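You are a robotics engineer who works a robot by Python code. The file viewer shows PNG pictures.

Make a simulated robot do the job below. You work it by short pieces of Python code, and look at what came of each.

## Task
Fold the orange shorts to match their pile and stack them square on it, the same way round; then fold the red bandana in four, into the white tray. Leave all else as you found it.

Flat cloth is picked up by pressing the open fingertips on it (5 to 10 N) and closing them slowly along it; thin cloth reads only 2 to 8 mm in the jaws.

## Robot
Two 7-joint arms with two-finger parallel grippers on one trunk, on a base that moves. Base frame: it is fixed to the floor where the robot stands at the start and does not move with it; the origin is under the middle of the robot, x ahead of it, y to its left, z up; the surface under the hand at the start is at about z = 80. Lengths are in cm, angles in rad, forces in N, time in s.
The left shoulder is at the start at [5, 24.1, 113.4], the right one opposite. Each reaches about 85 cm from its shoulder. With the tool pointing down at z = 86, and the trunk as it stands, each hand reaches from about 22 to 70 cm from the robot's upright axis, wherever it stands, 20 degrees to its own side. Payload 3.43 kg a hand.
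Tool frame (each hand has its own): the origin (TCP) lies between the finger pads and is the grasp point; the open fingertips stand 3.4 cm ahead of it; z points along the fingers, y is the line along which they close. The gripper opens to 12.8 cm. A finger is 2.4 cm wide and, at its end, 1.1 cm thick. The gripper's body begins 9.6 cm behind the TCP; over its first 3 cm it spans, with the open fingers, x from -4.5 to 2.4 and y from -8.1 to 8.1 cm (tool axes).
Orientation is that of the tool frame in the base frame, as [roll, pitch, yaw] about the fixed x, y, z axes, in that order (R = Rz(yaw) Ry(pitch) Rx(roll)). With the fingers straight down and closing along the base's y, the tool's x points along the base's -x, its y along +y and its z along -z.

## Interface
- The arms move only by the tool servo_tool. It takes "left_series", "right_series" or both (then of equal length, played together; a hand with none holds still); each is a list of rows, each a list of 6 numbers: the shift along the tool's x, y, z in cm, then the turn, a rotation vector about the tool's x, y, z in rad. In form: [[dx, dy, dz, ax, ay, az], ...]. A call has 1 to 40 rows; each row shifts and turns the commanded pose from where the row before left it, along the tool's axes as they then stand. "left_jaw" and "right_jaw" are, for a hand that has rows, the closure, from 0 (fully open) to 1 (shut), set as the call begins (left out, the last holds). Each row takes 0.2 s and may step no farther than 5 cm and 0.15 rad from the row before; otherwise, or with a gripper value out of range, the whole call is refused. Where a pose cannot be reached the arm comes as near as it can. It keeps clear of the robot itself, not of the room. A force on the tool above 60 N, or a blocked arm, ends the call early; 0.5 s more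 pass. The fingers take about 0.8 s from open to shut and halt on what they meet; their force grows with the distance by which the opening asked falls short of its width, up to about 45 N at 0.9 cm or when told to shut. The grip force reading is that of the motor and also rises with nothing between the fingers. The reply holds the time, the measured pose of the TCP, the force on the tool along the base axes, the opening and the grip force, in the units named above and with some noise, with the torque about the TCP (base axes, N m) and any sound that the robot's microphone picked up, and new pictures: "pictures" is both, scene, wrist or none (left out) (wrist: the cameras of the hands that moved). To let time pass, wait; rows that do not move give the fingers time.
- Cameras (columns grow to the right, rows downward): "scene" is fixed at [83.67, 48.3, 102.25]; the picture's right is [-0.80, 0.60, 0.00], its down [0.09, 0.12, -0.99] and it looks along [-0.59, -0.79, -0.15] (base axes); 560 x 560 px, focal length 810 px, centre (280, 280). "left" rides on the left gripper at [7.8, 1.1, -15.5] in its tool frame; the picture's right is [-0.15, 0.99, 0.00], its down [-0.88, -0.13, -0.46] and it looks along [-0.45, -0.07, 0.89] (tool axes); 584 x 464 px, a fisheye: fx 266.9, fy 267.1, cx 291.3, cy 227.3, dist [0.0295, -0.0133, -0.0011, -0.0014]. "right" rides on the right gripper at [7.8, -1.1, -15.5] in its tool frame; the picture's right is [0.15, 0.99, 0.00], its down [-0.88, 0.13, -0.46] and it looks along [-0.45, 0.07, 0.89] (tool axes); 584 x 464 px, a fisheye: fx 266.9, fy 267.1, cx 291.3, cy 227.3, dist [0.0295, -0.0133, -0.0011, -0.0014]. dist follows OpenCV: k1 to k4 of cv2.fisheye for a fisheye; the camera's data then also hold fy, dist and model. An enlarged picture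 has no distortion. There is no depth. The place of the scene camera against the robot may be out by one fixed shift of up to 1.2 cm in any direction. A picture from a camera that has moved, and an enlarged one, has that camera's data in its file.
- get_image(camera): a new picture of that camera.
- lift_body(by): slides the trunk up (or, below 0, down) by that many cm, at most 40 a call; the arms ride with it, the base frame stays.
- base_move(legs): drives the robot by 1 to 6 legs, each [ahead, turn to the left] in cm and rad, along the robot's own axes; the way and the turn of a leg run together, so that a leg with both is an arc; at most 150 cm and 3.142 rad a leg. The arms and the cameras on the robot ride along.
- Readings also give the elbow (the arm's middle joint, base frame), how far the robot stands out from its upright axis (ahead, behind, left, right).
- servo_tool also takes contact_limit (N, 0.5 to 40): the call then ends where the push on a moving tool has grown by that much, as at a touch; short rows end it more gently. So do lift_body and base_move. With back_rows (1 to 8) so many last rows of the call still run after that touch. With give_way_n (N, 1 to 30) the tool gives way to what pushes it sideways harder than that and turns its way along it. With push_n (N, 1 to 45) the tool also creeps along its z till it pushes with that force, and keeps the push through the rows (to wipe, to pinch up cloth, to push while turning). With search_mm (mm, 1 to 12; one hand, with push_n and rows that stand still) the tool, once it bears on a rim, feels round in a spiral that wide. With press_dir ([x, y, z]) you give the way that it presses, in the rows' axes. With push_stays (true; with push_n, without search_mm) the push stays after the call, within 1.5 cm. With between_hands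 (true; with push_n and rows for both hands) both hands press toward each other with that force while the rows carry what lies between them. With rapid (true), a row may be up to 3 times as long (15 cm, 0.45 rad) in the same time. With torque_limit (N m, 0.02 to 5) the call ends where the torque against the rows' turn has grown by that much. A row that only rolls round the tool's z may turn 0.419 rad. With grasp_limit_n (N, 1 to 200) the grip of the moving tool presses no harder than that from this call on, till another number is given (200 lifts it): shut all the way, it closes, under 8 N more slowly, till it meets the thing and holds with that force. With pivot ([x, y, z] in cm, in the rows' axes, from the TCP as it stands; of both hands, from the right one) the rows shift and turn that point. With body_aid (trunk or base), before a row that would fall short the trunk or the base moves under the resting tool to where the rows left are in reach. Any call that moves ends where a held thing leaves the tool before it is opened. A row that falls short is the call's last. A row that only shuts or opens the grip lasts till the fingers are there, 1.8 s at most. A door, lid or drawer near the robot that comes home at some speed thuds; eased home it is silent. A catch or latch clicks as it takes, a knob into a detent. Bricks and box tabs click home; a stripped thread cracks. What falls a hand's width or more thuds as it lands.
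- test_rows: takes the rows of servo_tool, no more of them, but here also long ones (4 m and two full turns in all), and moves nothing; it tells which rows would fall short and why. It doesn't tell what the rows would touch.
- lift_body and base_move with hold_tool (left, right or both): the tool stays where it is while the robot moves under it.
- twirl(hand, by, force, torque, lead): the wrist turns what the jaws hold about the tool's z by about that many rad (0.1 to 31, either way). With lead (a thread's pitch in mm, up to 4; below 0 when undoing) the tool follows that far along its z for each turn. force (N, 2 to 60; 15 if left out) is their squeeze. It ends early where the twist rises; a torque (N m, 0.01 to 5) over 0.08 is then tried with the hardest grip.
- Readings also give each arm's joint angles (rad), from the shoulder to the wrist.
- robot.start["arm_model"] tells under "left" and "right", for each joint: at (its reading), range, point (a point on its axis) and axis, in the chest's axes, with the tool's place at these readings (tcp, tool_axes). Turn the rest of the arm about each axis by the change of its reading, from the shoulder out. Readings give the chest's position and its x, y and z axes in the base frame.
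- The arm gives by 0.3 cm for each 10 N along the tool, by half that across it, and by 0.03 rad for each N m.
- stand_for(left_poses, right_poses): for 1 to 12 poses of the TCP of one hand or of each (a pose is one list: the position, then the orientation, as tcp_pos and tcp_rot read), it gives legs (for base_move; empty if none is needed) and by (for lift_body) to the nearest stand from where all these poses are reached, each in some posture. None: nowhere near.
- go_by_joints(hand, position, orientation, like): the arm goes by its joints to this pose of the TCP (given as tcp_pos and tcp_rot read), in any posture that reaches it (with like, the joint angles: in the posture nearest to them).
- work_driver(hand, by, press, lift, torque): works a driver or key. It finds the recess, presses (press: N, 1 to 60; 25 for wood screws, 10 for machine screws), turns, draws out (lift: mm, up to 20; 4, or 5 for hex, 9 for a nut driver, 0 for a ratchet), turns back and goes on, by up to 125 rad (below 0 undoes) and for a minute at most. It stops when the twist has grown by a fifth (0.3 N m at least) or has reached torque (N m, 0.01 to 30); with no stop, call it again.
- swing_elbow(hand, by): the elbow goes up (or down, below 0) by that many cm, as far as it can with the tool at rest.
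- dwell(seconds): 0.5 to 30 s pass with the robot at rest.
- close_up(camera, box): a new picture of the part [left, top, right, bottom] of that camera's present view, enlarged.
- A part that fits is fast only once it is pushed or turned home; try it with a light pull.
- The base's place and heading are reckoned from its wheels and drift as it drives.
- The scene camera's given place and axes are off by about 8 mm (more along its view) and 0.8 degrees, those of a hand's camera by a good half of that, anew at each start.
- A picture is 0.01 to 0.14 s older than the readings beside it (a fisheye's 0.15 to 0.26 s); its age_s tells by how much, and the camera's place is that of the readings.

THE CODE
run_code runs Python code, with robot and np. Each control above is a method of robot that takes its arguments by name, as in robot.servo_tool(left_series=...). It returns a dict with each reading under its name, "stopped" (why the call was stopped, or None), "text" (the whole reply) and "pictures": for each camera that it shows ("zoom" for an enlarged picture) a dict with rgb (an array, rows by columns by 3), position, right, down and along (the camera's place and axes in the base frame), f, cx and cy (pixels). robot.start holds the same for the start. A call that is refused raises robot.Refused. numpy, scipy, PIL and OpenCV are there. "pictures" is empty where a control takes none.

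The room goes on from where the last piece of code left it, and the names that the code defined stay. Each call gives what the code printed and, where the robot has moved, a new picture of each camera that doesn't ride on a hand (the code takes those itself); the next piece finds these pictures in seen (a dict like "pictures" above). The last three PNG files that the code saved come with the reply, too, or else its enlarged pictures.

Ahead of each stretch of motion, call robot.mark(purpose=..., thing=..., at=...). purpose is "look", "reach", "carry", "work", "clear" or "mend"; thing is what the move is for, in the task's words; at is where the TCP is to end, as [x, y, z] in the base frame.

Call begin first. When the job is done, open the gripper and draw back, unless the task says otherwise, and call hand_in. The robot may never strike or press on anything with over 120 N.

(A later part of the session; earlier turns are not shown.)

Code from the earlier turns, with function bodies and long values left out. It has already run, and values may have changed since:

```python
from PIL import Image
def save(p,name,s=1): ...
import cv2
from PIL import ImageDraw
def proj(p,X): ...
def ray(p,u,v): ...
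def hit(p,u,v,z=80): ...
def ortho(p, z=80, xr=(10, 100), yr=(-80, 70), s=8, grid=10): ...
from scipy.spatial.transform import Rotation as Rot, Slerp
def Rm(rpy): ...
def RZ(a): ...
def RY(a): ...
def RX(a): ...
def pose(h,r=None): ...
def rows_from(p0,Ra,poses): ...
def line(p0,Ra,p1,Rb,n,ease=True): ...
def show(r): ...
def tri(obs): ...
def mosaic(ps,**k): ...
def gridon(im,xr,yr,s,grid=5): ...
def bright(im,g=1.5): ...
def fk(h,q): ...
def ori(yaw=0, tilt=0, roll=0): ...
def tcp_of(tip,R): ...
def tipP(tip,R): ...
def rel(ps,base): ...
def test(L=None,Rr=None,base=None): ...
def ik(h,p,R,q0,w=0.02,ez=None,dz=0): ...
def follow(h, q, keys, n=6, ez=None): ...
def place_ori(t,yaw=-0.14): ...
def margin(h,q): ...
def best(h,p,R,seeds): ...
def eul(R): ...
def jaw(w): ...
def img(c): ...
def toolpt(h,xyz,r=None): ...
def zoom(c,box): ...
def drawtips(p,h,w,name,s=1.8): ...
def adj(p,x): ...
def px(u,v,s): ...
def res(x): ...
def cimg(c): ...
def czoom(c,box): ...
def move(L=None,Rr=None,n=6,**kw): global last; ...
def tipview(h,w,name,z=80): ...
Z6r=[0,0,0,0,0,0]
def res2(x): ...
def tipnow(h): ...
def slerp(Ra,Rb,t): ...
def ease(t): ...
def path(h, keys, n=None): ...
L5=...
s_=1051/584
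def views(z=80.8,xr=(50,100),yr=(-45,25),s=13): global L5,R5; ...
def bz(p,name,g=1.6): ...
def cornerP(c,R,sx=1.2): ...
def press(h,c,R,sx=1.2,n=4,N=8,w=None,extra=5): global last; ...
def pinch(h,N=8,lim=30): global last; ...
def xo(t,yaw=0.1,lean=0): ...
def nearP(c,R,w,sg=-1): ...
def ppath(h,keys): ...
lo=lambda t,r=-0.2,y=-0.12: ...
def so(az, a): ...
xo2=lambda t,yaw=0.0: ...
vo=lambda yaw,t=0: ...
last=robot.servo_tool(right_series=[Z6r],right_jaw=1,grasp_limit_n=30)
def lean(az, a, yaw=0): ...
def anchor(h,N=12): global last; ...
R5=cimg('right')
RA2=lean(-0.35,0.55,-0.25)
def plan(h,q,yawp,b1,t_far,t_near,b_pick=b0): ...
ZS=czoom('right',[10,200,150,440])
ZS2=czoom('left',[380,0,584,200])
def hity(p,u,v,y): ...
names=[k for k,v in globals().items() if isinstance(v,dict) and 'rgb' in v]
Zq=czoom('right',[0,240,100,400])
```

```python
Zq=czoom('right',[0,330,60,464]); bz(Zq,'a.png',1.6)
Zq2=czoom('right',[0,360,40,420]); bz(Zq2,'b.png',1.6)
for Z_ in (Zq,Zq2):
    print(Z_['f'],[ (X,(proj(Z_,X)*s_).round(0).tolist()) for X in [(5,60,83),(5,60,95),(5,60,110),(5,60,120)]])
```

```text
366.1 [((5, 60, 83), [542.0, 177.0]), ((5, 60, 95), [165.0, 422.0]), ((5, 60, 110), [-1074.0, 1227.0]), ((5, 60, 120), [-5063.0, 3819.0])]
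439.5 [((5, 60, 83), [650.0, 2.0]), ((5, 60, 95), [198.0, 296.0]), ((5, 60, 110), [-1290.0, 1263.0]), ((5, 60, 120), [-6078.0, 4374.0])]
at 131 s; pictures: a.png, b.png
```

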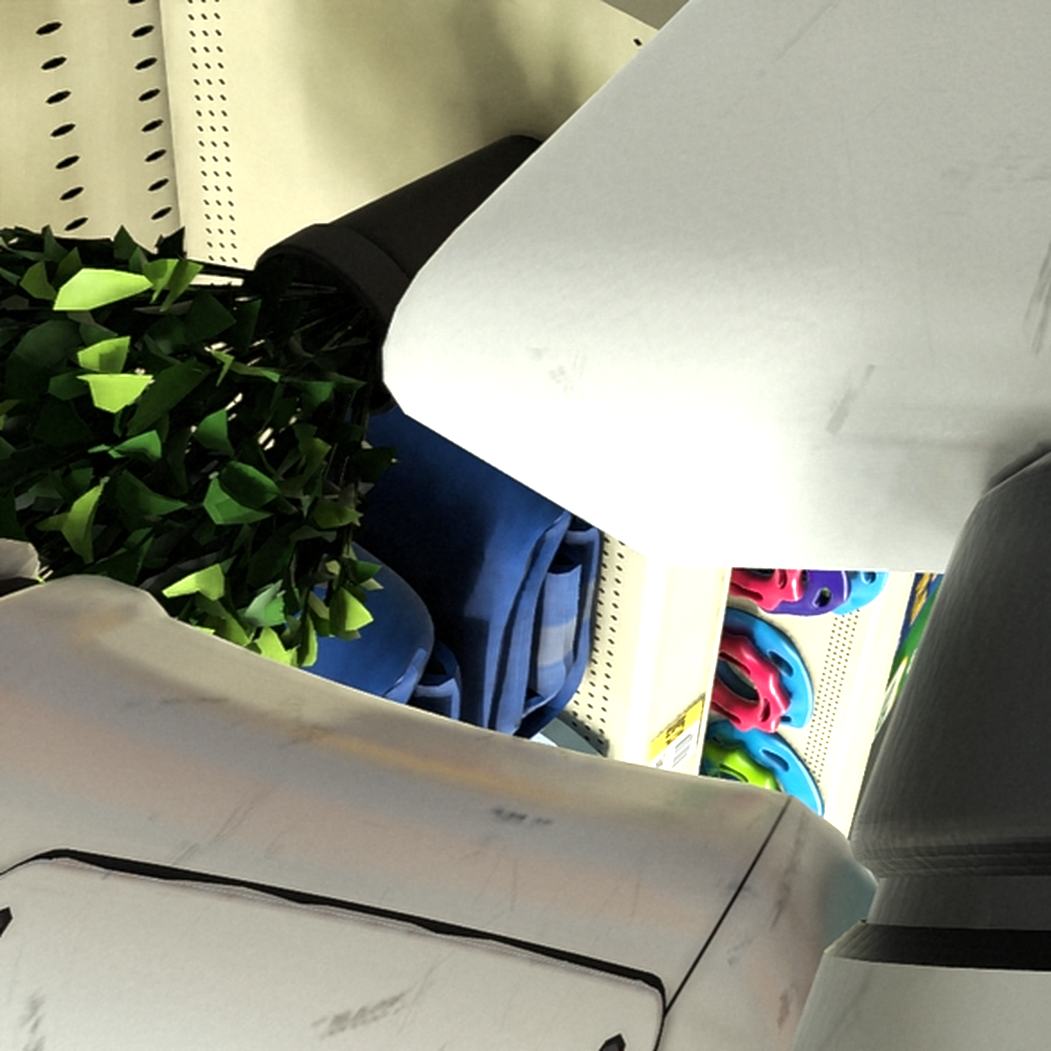

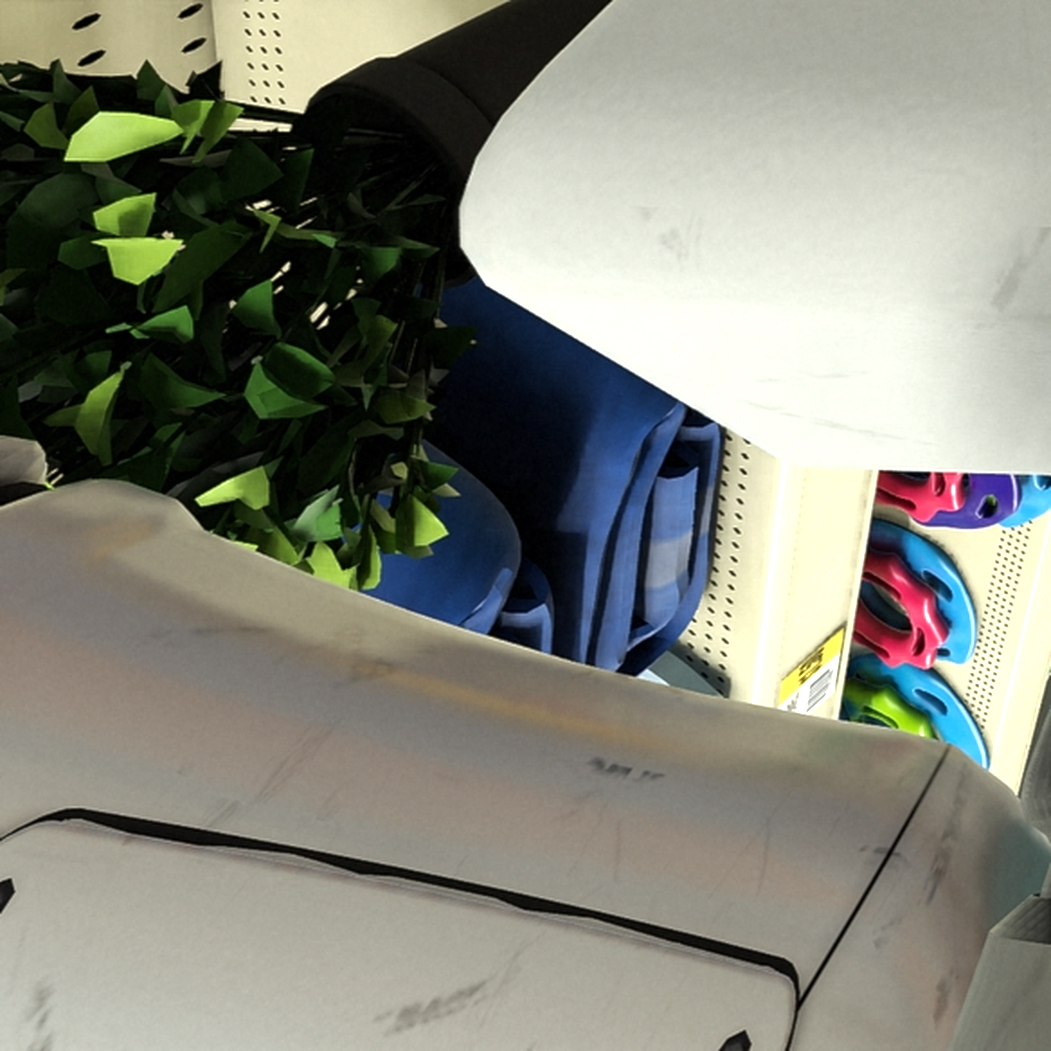

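```python
def reproj(ps,C,target,fov=0.6,N=900):
    a=np.array(target,float)-C; a/=np.linalg.norm(a); r=np.cross(a,[0,0,1.]); r/=np.linalg.norm(r); d=np.cross(a,r)
    g=(np.arange(N)-N/2)/(N/2)*np.tan(fov); U,V=np.meshgrid(g,g)
    Xs=C+100*(a+U[...,None]*r+V[...,None]*d)
    out=np.zeros((N,N,3),np.uint8)
    for p_ in ps:
        uv=proj(p_,Xs).astype(np.float32); im=cv2.remap(p_['rgb'],uv[...,0],uv[...,1],cv2.INTER_LINEAR)
        m=cv2.erode((im.sum(2)>3).astype(np.uint8),np.ones((3,3)))>0; out[m]=im[m]
    im=bright(Image.fromarray(out),1.5); dr=ImageDraw.Draw(im)
    def P_(X):
        v=np.array(X,float)-C; return (N/2+(v@r)/(v@a)/np.tan(fov)*N/2,N/2+(v@d)/(v@a)/np.tan(fov)*N/2)
    return im,dr,P_
zs=[]
for bx in ([0,300,164,464],[0,420,44,464],[0,400,20,440],[0,370,14,410]):
    try: zs.append(czoom('right',bx)); print(bx,zs[-1]['f'])
    except Exception as e: print(bx,e)
im,dr,P_=reproj(zs+[ZS],ZS['position'],(5,60,100))
for z in (83,90,100,110,120): dr.text(P_((4,61,z)),'+%d'%z,fill=(255,0,0))
im.save('a.png')
```

```text
[0, 300, 164, 464] 316.7
[0, 420, 44, 464] the op, or a key or number that it needs
[0, 400, 20, 440] the op, or a key or number that it needs
[0, 370, 14, 410] the op, or a key or number that it needs
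at 131 s; pictures: a.png
```

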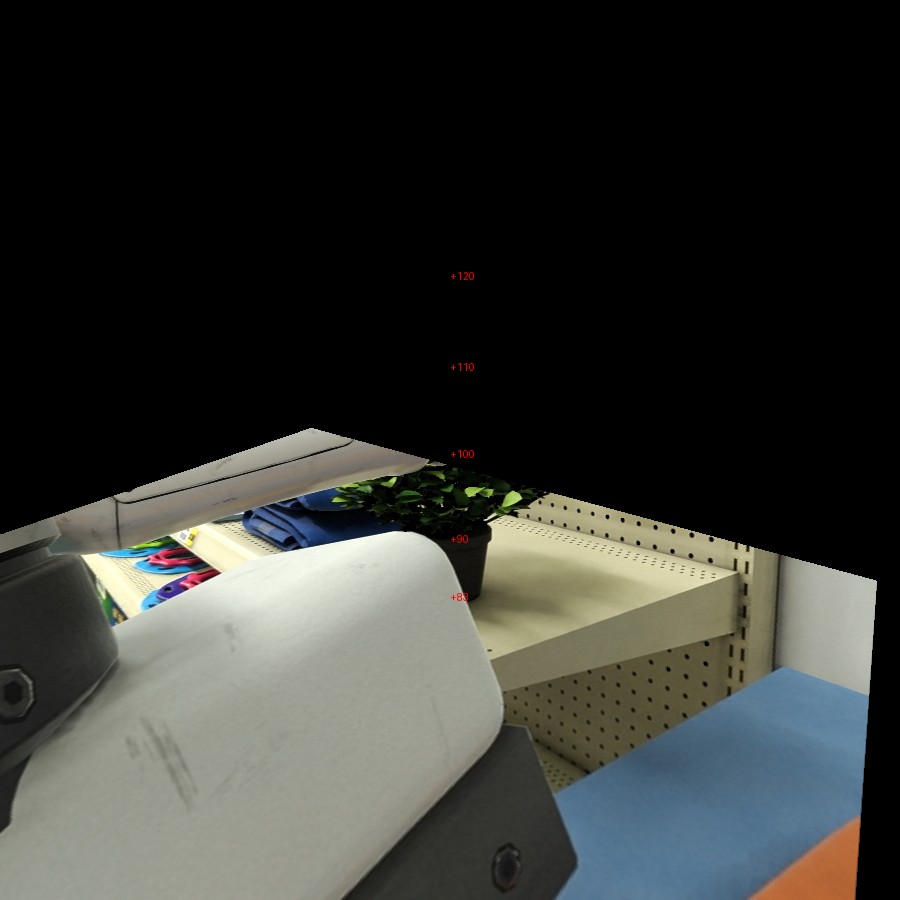

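```python
Rlk=lean(2.4,0.3,-np.pi+0.9)
PR=path('right',[((57,2,92),Rlk,9)])
PL=path('left',[((41.5,6.3,85),RA2,2),((41.5,0,88),slerp(RA2,vo(0,0.15),.6),7)])
t=test(PL,PR);print(t[:300])
if t.startswith('every'):
    robot.mark(purpose='reach',thing='orange shorts',at=[61.3,-9.5,83.7])
    move(PL,PR,right_jaw=jaw(6.0))
    Rv=cimg('right'); zs=[Rv]
    for bx in ([0,132,200,332],[0,264,200,464]): zs.append(czoom('right',bx))
    im,dr,P_=reproj(zs,Rv['position'],(5,60,105))
    for z in (83,90,100,110,120,130): dr.text(P_((4,61,z)),'+%d'%z,fill=(255,0,0))
    im.save('a.png'); save(Rv,'r.png',1.8)
```

```text
every row is in reach
t 133.7 stopped None
left [40.56, 0.16, 90.75] [-3.11, 0.295, 3.046] F [0.1, 1.7, 0.6] w 0.0 g 34.6 el [36.3, 31.5, 114.3]
right [57.82, 1.33, 95.28] [-2.836, -0.019, 0.902] F [0.3, 0.8, 1.1] w 6.01 g 0.1 el [36.2, -16.6, 115.6]
chest [1.17, -0.02, 113.26] base [1.11, -0.16, -0.0]
at 134 s; pictures: scene, a.png, r.png
```

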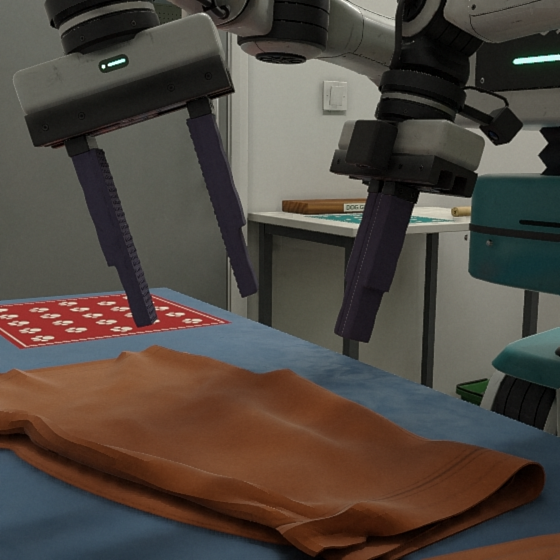

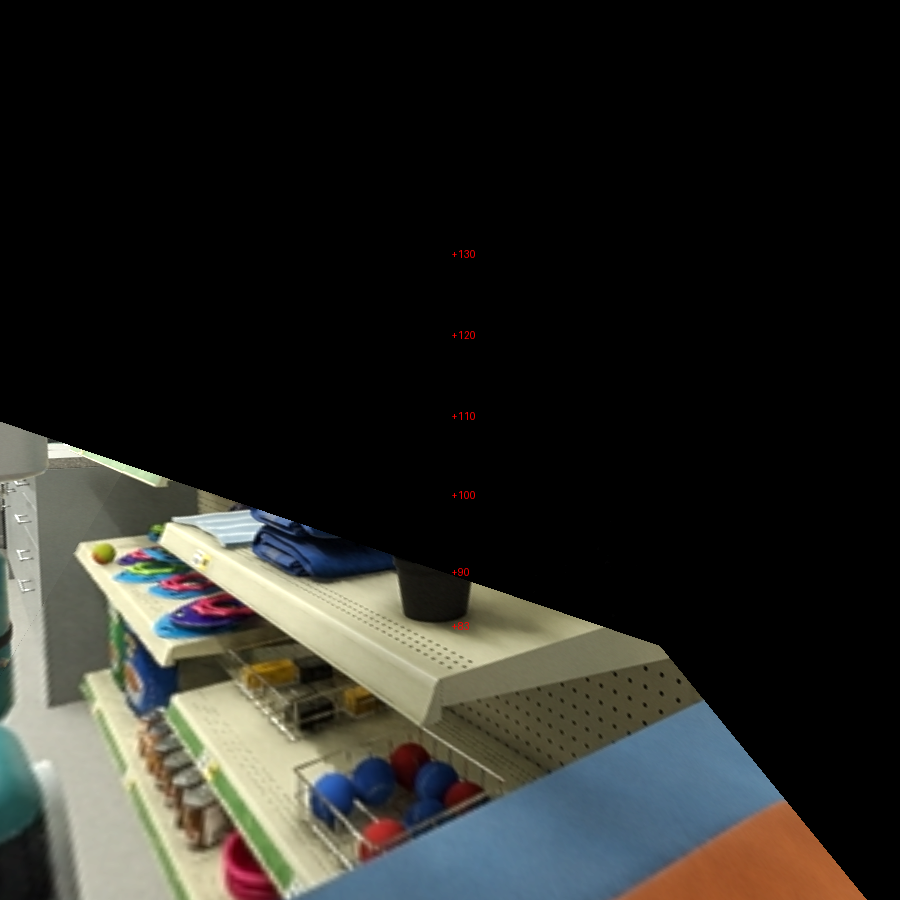

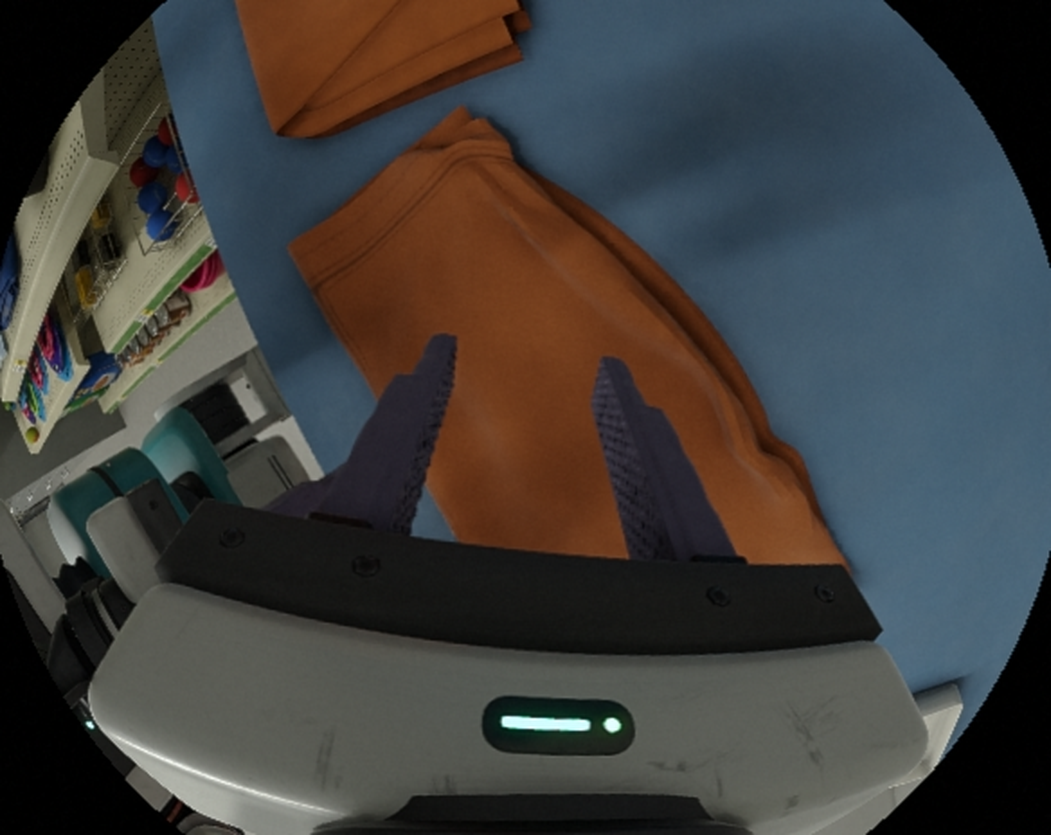

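```python
Rlk2=lean(2.35,0.85,-np.pi+0.85)
PR=path('right',[((52.5,5,95),Rlk2,4)])
t=test(None,PR);print(t[:300])
if t.startswith('every'):
    robot.mark(purpose='look',thing='shelf beside the pile',at=list(map(float,PR[-1][0])))
    move(None,PR)
    Rv2=cimg('right'); zs=[Rv2]
    for bx in ([0,132,200,332],[0,300,164,464]): zs.append(czoom('right',bx))
    im,dr,P_=reproj(zs,Rv2['position'],(5,60,105))
    for z in (83,90,100,110,120,130): dr.text(P_((4,61,z)),'+%d'%z,fill=(255,0,0))
    im.save('a.png'); save(Rv2,'r.png',1.8)
```

```text
right hand would fall short: row 2, 3, 4 (row 2: joint 4 at its end (1 is at the shoulder); short by 1.0 cm and 0.14 rad; no clear posture reaches the last pose from here; it does with the base 10.0 cm ahead and 0.0 to the left; it does with the tool turned by [-0.035, -0.209, -0.14] rad about the b
at 134 s; pictures: scene
```

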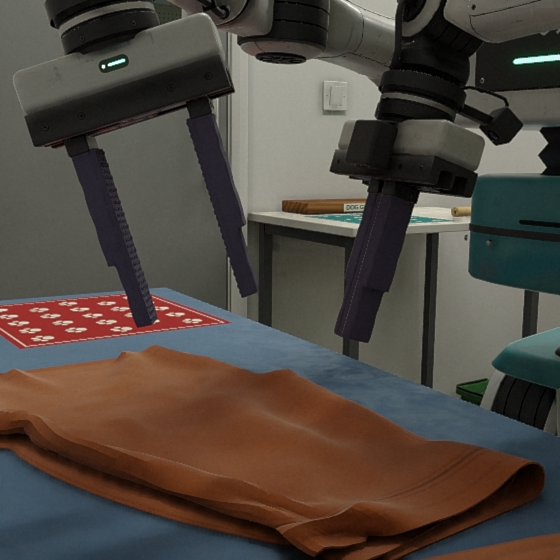

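```python
def camof(h,p,R):
    c=np.array([7.8,-1.1 if h=='right' else 1.1,-15.5]); sg=1 if h=='right' else -1
    return p+R@c, R@np.array([0.15*sg,0.99,0]), R@np.array([-0.88,0.13*sg,-0.46]), R@np.array([-0.45,0.07*sg,0.89])
for az,a,yw,tip in [(2.0,0.85,0.7,(54,8,95)),(1.9,0.9,0.7,(55,8,95)),(2.1,0.8,0.8,(53,6,93)),(1.8,0.95,0.6,(55,9,95))]:
    R_=lean(az,a,-np.pi+yw); PR=path('right',[(tip,R_,5)]); C,r,d,al=camof('right',*PR[-1]); o=[]
    for X in [(10,55,105),(10,55,125)]:
        v=np.array(X)-C; v/=np.linalg.norm(v); o.append((np.degrees(np.arccos(v@al)).round(0),np.degrees(np.arctan2(v@d,v@r)).round(0)))
    print(az,a,yw,o,test(None,PR)[:90])
```

```text
2.0 0.85 0.7 [(np.float64(46.0), np.float64(-159.0)), (np.float64(60.0), np.float64(-163.0))] every row is in reach
1.9 0.9 0.7 [(np.float64(44.0), np.float64(-161.0)), (np.float64(59.0), np.float64(-163.0))] every row is in reach
2.1 0.8 0.8 [(np.float64(51.0), np.float64(-152.0)), (np.float64(65.0), np.float64(-158.0))] every row is in reach
1.8 0.95 0.6 [(np.float64(42.0), np.float64(-167.0)), (np.float64(56.0), np.float64(-169.0))] every row is in reach
at 134 s; pictures: scene
```

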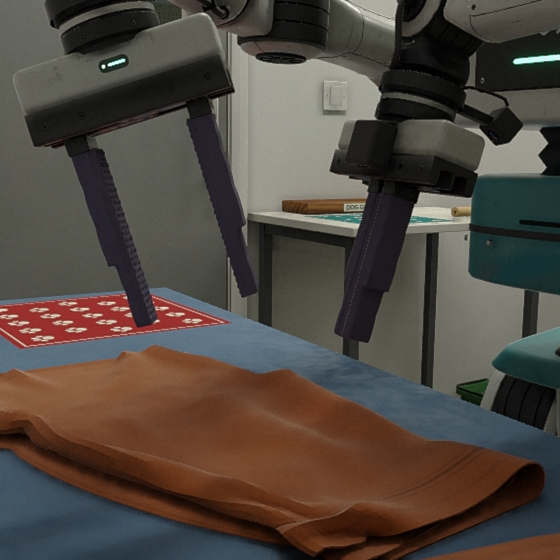

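```python
Rlk2=lean(1.9,0.9,-np.pi+0.85)
PR=path('right',[((55,8,95),Rlk2,5)])
t=test(None,PR);print(t[:300])
if t.startswith('every'):
    robot.mark(purpose='look',thing='shelf beside the pile',at=list(map(float,PR[-1][0])))
    move(None,PR)
    Rv2=cimg('right'); zs=[Rv2]
    for bx in ([0,50,200,250],[0,0,164,164]): zs.append(czoom('right',bx))
    im,dr,P_=reproj(zs,Rv2['position'],(5,60,105))
    for z in (83,90,100,110,120,130): dr.text(P_((4,61,z)),'+%d'%z,fill=(255,0,0))
    im.save('a.png'); save(Rv2,'r.png',1.8)
```

```text
every row is in reach
t 135.1 stopped None
left [40.56, 0.21, 90.71] [-3.108, 0.297, 3.046] F [-0.3, 0.8, 0.9] w 0.0 g 34.5 el [36.3, 31.6, 114.3]
right [55.85, 5.49, 97.02] [-2.323, -0.401, 0.674] F [-0.4, 0.5, 0.0] w 6.01 g 0.1 el [36.7, -28.4, 109.2]
chest [1.17, -0.01, 113.27] base [1.11, -0.16, -0.0]
at 135 s; pictures: scene, a.png, r.png
```

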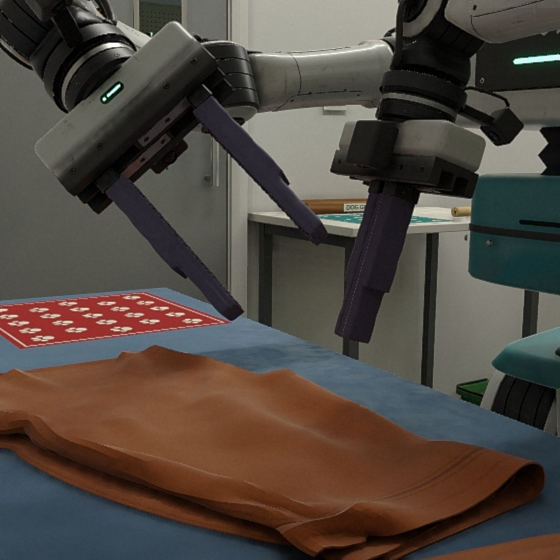

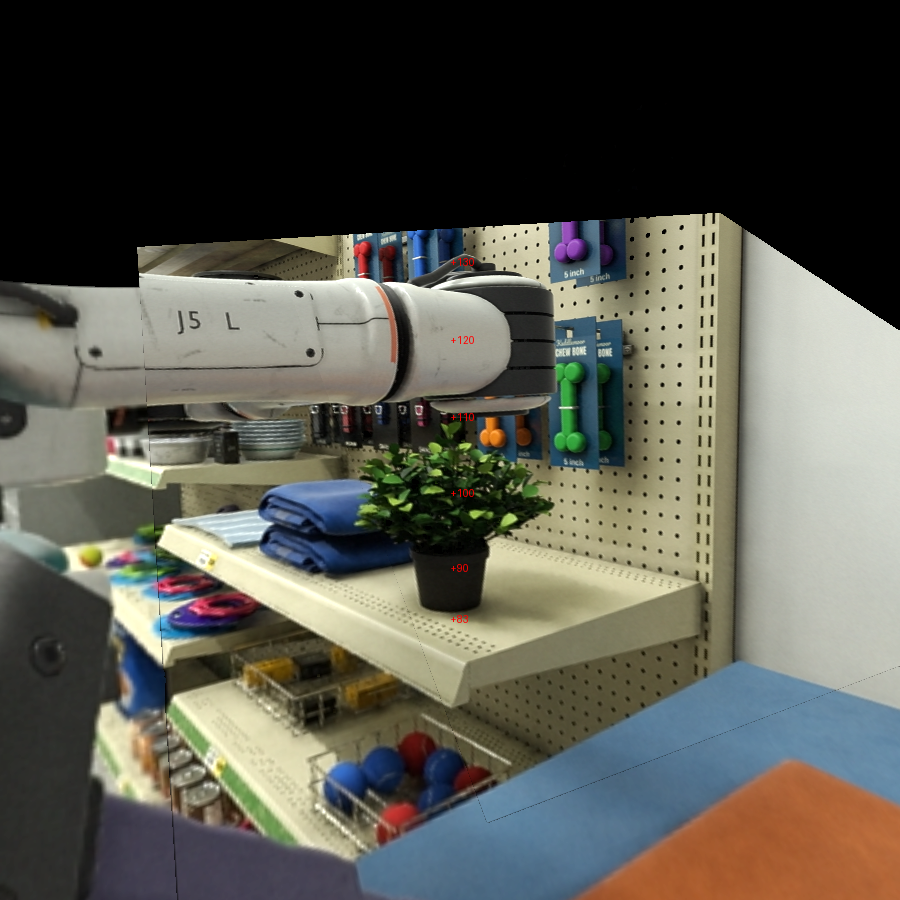

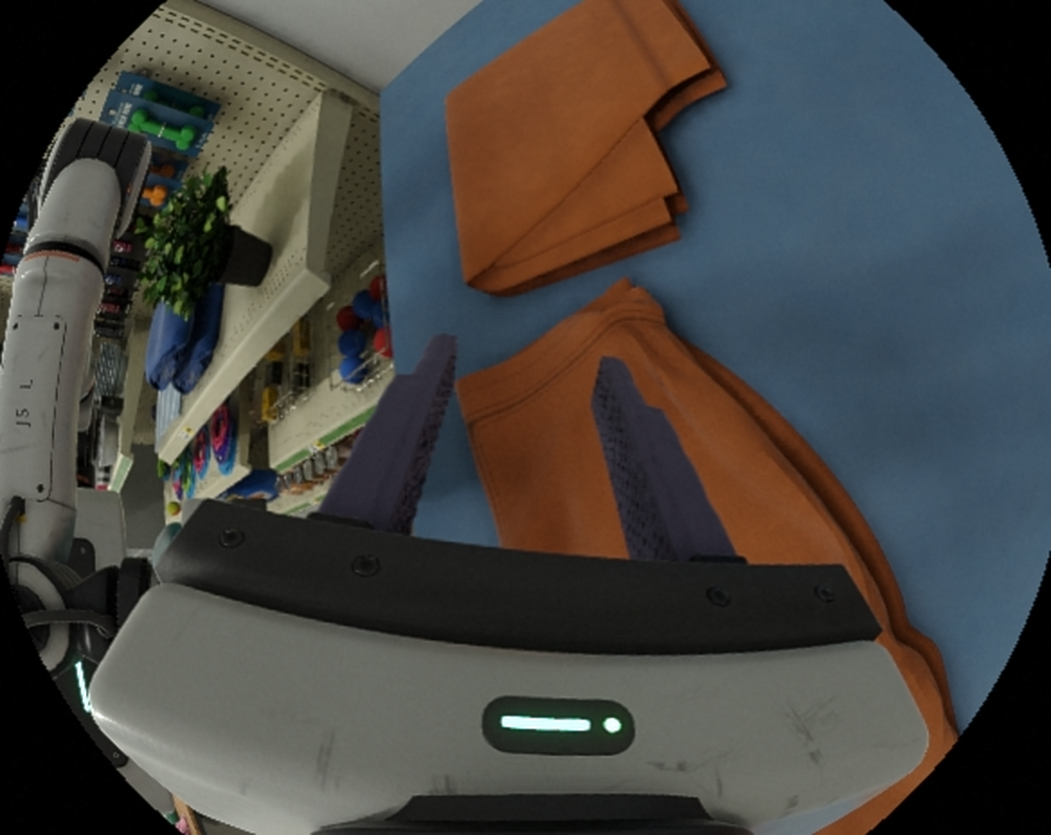

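```python
def rr(C,target,u,v,fov=0.6,N=900):
    a=np.array(target,float)-C; a/=np.linalg.norm(a); r=np.cross(a,[0,0,1.]); r/=np.linalg.norm(r); d=np.cross(a,r)
    return a+(u-N/2)/(N/2)*np.tan(fov)*r+(v-N/2)/(N/2)*np.tan(fov)*d
C=Rv2['position']
for nm,uv in dict(front=(470,660),back=(700,582),pot=(450,604),farfront=(175,523)).items():
    d=rr(C,(5,60,105),*uv); print(nm,(C+d*(83-C[2])/d[2]).round(0))
for nm,uv in dict(card=(570,335),cardlow=(572,465)).items():
    d=rr(C,(5,60,105),*uv); print(nm,[(C+d*(y-C[1])/d[1]).round(0) for y in (60,70)])
RpR=vo(0,0.08); RpL=vo(0,0.12)
Rm=lean(1.2,0.25,-np.pi/2+0.1)
PR=path('right',[((60,-3,91),Rm,8),((61.0,-9.4,85.5),RpR,12)])
PL=path('left',[((42,-5,89),slerp(pose('left')[1],RpL,.3),8),((44.3,-9.6,85.5),RpL,12)])
t=test(PL,PR);print(t[:300])
if t.startswith('every'):
    robot.mark(purpose='reach',thing='orange shorts',at=[61.0,-9.4,83.7])
    move(PL,PR,left_jaw=jaw(6.0))
    views(z=80.8,xr=(30,76),yr=(-40,25),s=13)
```

```text
front [17. 51. 83.]
back [ 21. 100.  83.]
pot [ 1. 64. 83.]
farfront [-91.  64.  83.]
card [array([ 23.,  60., 118.]), array([ 17.,  70., 120.])]
cardlow [array([ 24.,  60., 104.]), array([ 17.,  70., 103.])]
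Traceback (most recent call last):
  File "code26", line 4, in path
    out=[]; t0=tipnow(h); Ra=pose(h)[1]
               ~~~~~~^^^
  File "code22", line 2, in tipnow
    def tipnow(h): return toolpt(h,[0,0,3.4])
                          ~~~~~~^^^^^^^^^^^^^
  File "code15", line 12, in toolpt
    p,R=pose(h,r); return p+R@np.array(xyz,float)
        ~~~~^^^^^
  File "code4", line 11, in pose
    return np.array(r[h+'_tcp_pos'],float),Rm(r[h+'_tcp_rot'])
                                           ~~^^^^^^^^^^^^^^^^^
TypeError: 'numpy.ndarray' object is not callable
at 135 s; pictures: none, as the robot has not moved
```

```python
Rm=lambda e: Rot.from_euler('xyz',e).as_matrix()
print(pose('right'),Rlk2)
Rmid=lean(1.2,0.25,-np.pi/2+0.1)
PR=path('right',[((60,-3,91),Rmid,9),((61.0,-9.4,85.5),RpR,12)])
PL=path('left',[((42,-5,89),slerp(pose('left')[1],RpL,.3),9),((44.3,-9.6,85.5),RpL,12)])
t=test(PL,PR);print(t[:300])
if t.startswith('every'):
    robot.mark(purpose='reach',thing='orange shorts',at=[61.0,-9.4,83.7])
    move(PL,PR,left_jaw=jaw(6.0))
    views(z=80.8,xr=(30,76),yr=(-40,25),s=13)
```

```text
(array([55.85,  5.49, 97.02]), array([[ 0.7193493 ,  0.64912211, -0.24733997],
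       [ 0.57460585, -0.35595881,  0.73696774],
       [ 0.39033921, -0.67226022, -0.62904809]])) [[ 0.72085079  0.64516891 -0.25324142]
 [ 0.57311488 -0.34938446  0.74126232]
 [ 0.38976079 -0.67947595 -0.62160997]]
every row is in reach
t 139.7 stopped None
left [43.87, -9.55, 88.86] [3.138, 0.12, -3.136] F [-0.2, 1.0, 0.9] w 6.0 g 0.0 el [37.0, 20.1, 112.9]
right [60.7, -9.4, 88.88] [3.138, 0.082, -3.14] F [1.8, -2.3, 1.6] w 6.01 g 0.1 el [36.7, -29.9, 113.4]
chest [1.17, -0.04, 113.36] base [1.11, -0.16, -0.0]
at 140 s; pictures: scene, l.png, r.png, m1.png
```

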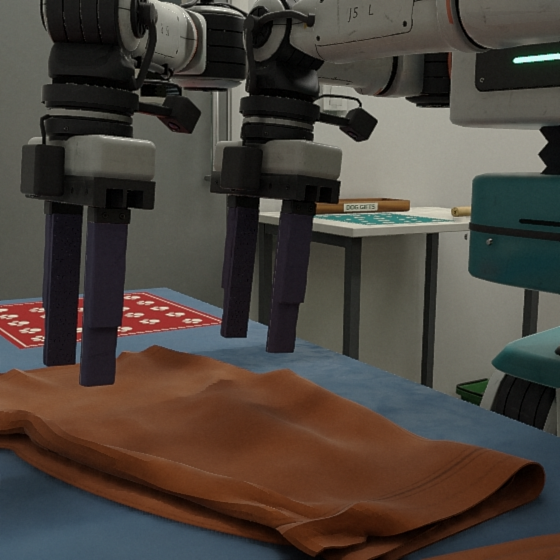

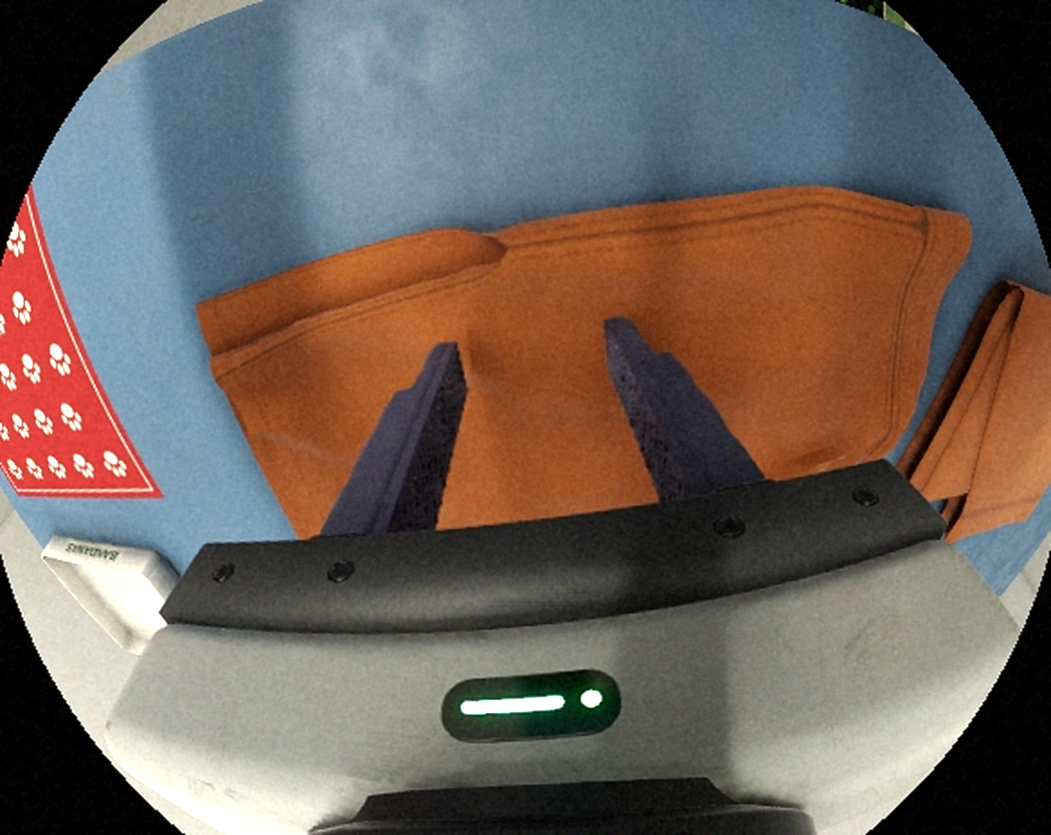

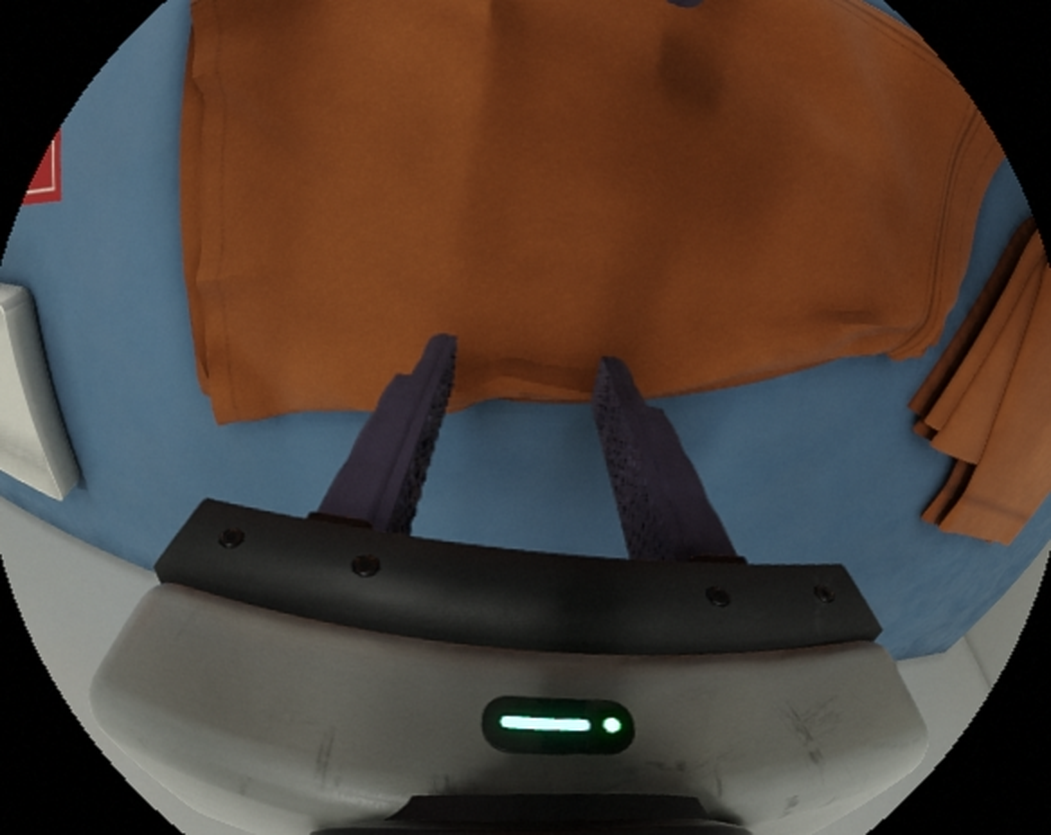

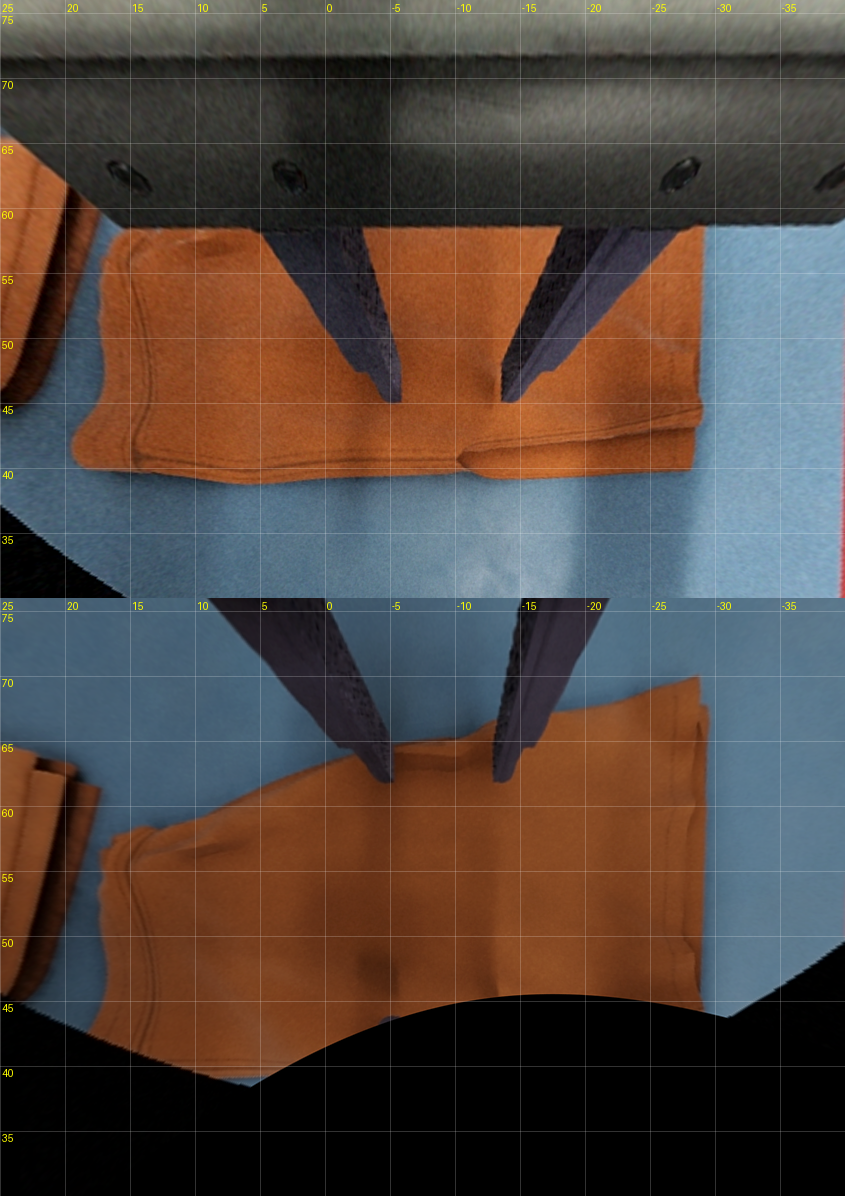

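```python
PL=path('left',[((44.0,-9.5,81.2),RpL,4)]); PR=path('right',[((61.3,-9.4,81.2),RpR,4)])
robot.mark(purpose='reach',thing='orange shorts',at=[61.0,-9.4,83.7])
move(PL,PR)
try:
    last=robot.servo_tool(left_series=[[0,0,0.25,0,0,0]]+[Z6r]*5,right_series=[[0,0,0.25,0,0,0]]+[Z6r]*5,push_n=8); show(last)
    print(tipnow('left'),tipnow('right'),last.get('left_mean force'),last.get('right_mean force'))
except Exception as e: print(e)
print(last['text'][-600:])
```

```text
t 141.0 stopped None
left [43.6, -9.55, 84.52] [3.138, 0.122, 3.138] F [0.3, 0.2, 1.4] w 6.0 g 0.0 el [36.8, 20.1, 110.4]
right [60.96, -9.4, 84.57] [-3.14, 0.075, 3.14] F [0.0, 0.0, 0.5] w 6.01 g 0.0 el [36.8, -29.1, 111.3]
chest [1.17, -0.04, 113.36] base [1.11, -0.16, -0.0]
t 142.5 stopped None
left [43.64, -9.53, 83.89] [3.138, 0.124, 3.138] F [1.2, 1.5, 8.2] w 5.98 g 0.0 el [36.8, 20.0, 110.0]
right [61.01, -9.41, 83.84] [-3.14, 0.073, 3.14] F [-0.1, -0.2, 7.9] w 6.01 g 0.0 el [36.8, -28.9, 110.9]
chest [1.06, -0.01, 113.38] base [1.11, -0.16, -0.0]
[44.06055887 -9.51929585 80.5161275 ] [61.25797036 -9.41580996 80.44905958] [0.69, 1.35, 4.13] [0.34, 0.12, 4.7]
9]
right_mean force: [0.34, 0.12, 4.7]
right_moment: [0.02, 0.38, 0.01]
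right_gripper_width: 6.01
right_grasp_force: 0.0
right_joint angles: [1.494, 0.216, -1.648, 0.993, -1.635, 1.401, -2.354]
right_elbow: [36.8, -28.9, 110.9]
left joints allow a turn about the tool's z of: [4.538, -1.571]
right joints allow a turn about the tool's z of: [5.411, -0.524]
trunk travel left (down, up): [-30.4, 9.7]
robot x, y, heading: [1.11, -0.16, -0.0]
stands out: [64.0, 28.0, 30.0, 35.0]
chest position: [1.06, -0.01, 113.38]
chest axes: [[1.0, -0.0003, 0.0013], [0.0003, 1.0, -0.0003], [-0.0013, 0.0003, 1.0]]
at 142 s; pictures: scene
```

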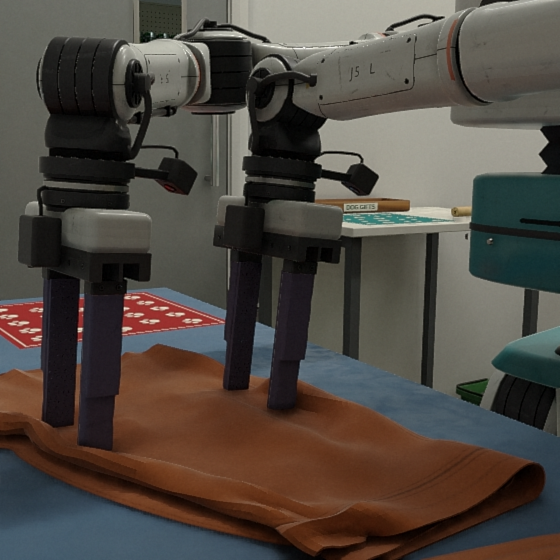

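```python
robot.mark(purpose='work',thing='orange shorts',at=list(map(float,pose('right')[0])))
last=robot.servo_tool(left_series=[Z6r]*4,right_series=[Z6r]*4,left_jaw=1,right_jaw=1,push_n=8,grasp_limit_n=30); show(last)
views(z=80.8,xr=(30,76),yr=(-40,25),s=13)
```

```text
t 145.6 stopped None
left [43.71, -9.59, 83.92] [-3.14, 0.12, 3.136] F [0.9, 1.4, 8.3] w 0.78 g 29.7 el [36.8, 20.1, 109.9]
right [61.03, -9.35, 83.97] [3.14, 0.078, 3.138] F [-0.3, 1.0, 8.4] w 1.02 g 26.4 el [36.7, -29.0, 110.9]
chest [1.07, -0.0, 113.36] base [1.11, -0.16, -0.0]
at 146 s; pictures: scene, l.png, r.png, m1.png
```

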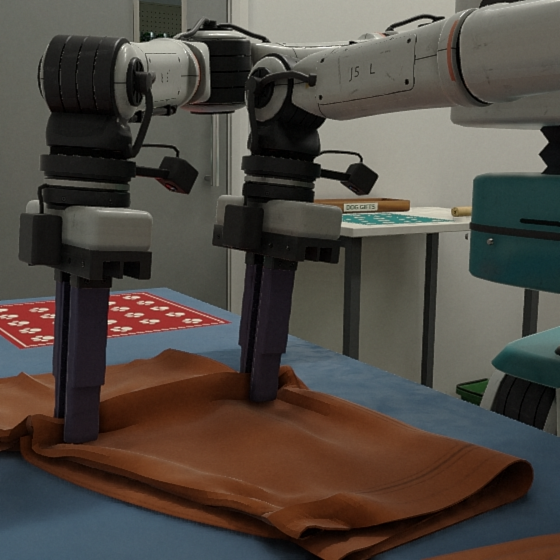

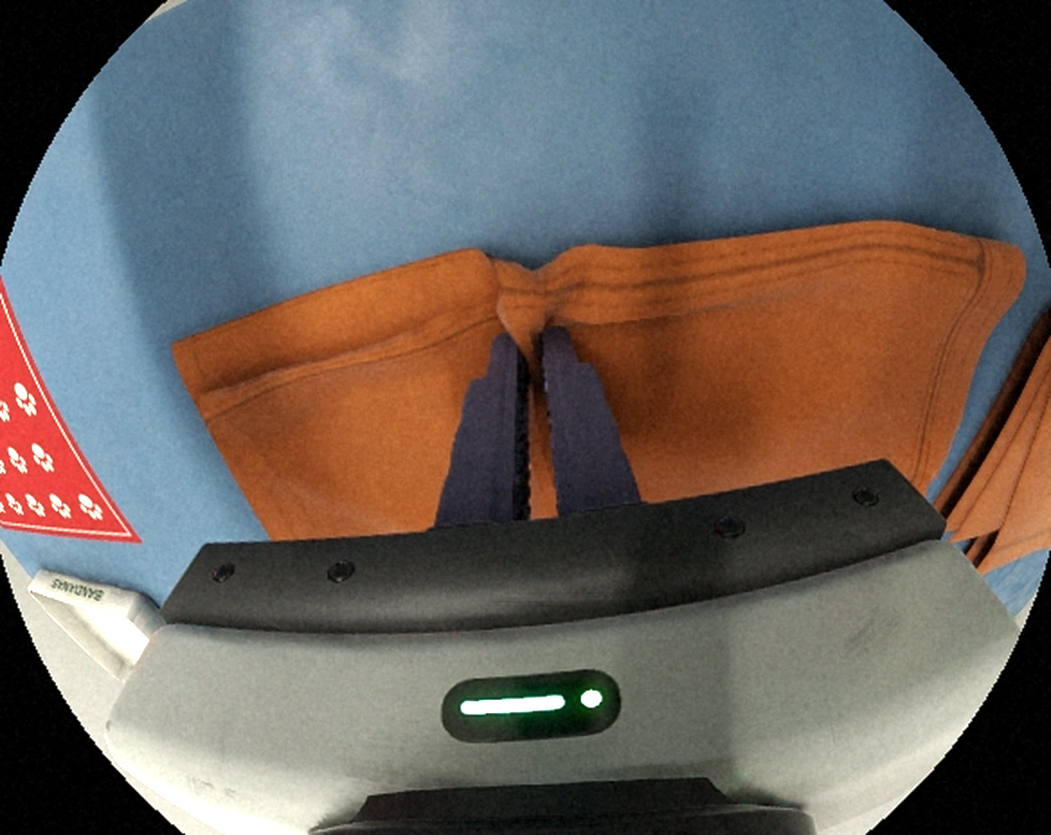

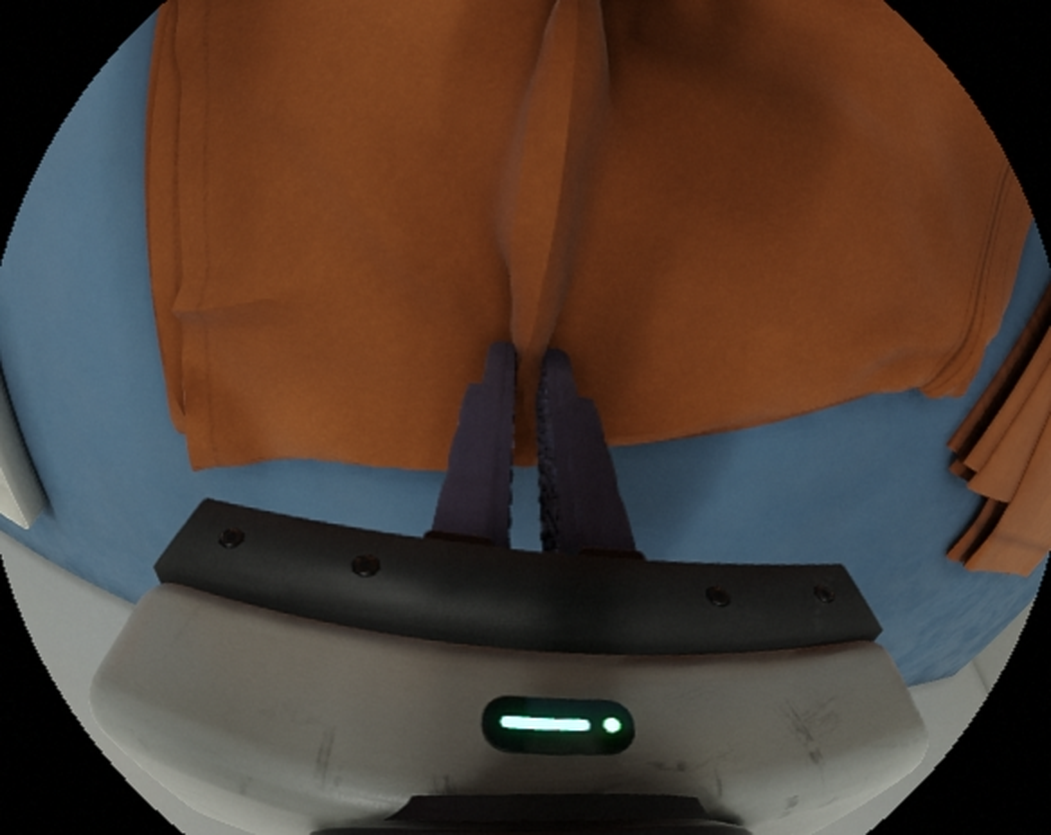

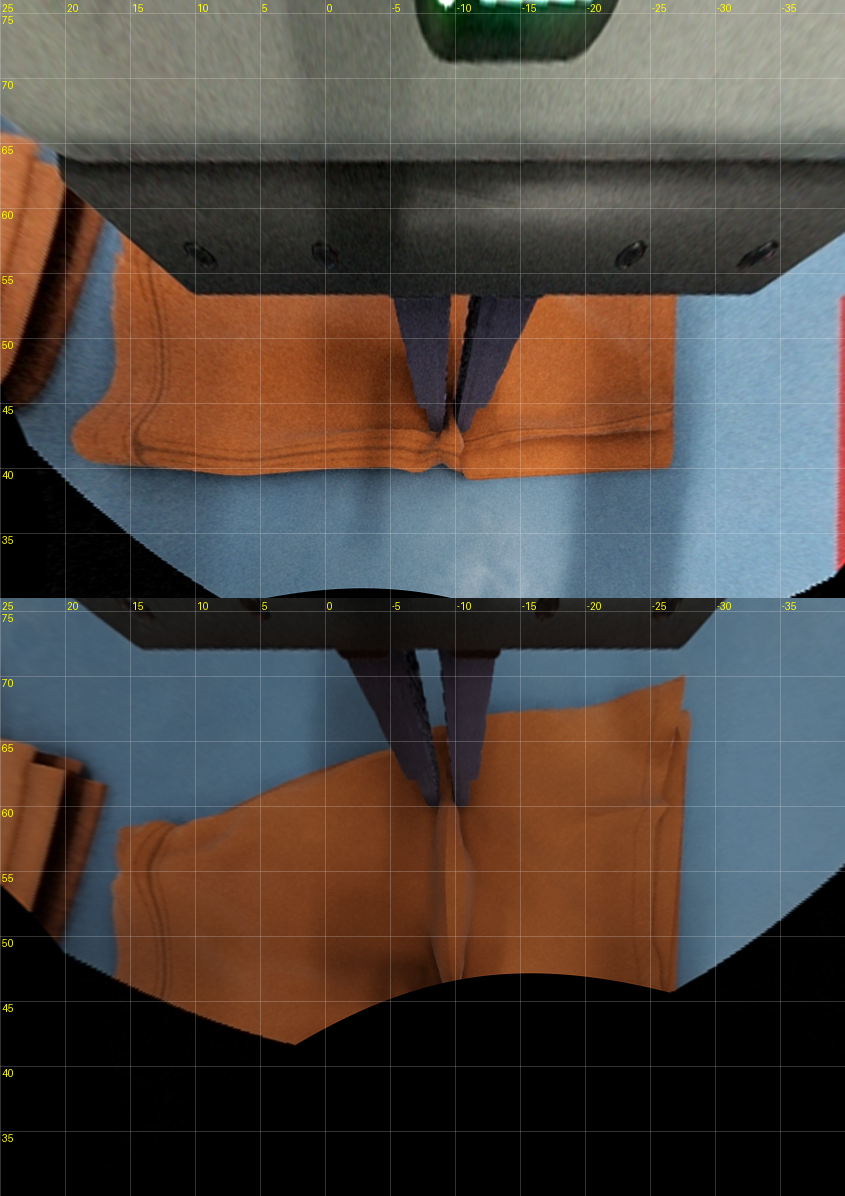

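```python
robot.mark(purpose='carry',thing='orange shorts',at=[61.0,-9.4,114])
last=robot.lift_body(by=9.4); show(last)
views(z=80.8,xr=(30,76),yr=(-40,25),s=13)
Zc=czoom('scene',[0,230,330,560]); bz(Zc,'m1.png',1.3)
```

```text
t 147.5 stopped None
left [43.75, -9.52, 92.89] [3.14, 0.117, 3.136] F [-0.1, 1.4, 0.8] w 0.76 g 29.9 el [36.8, 20.1, 119.1]
right [61.06, -9.39, 92.81] [3.141, 0.075, 3.138] F [1.2, -1.0, -0.7] w 0.92 g 25.9 el [36.7, -28.9, 120.1]
chest [1.19, -0.04, 122.77] base [1.11, -0.16, -0.0]
at 148 s; pictures: scene, l.png, r.png, m1.png
```

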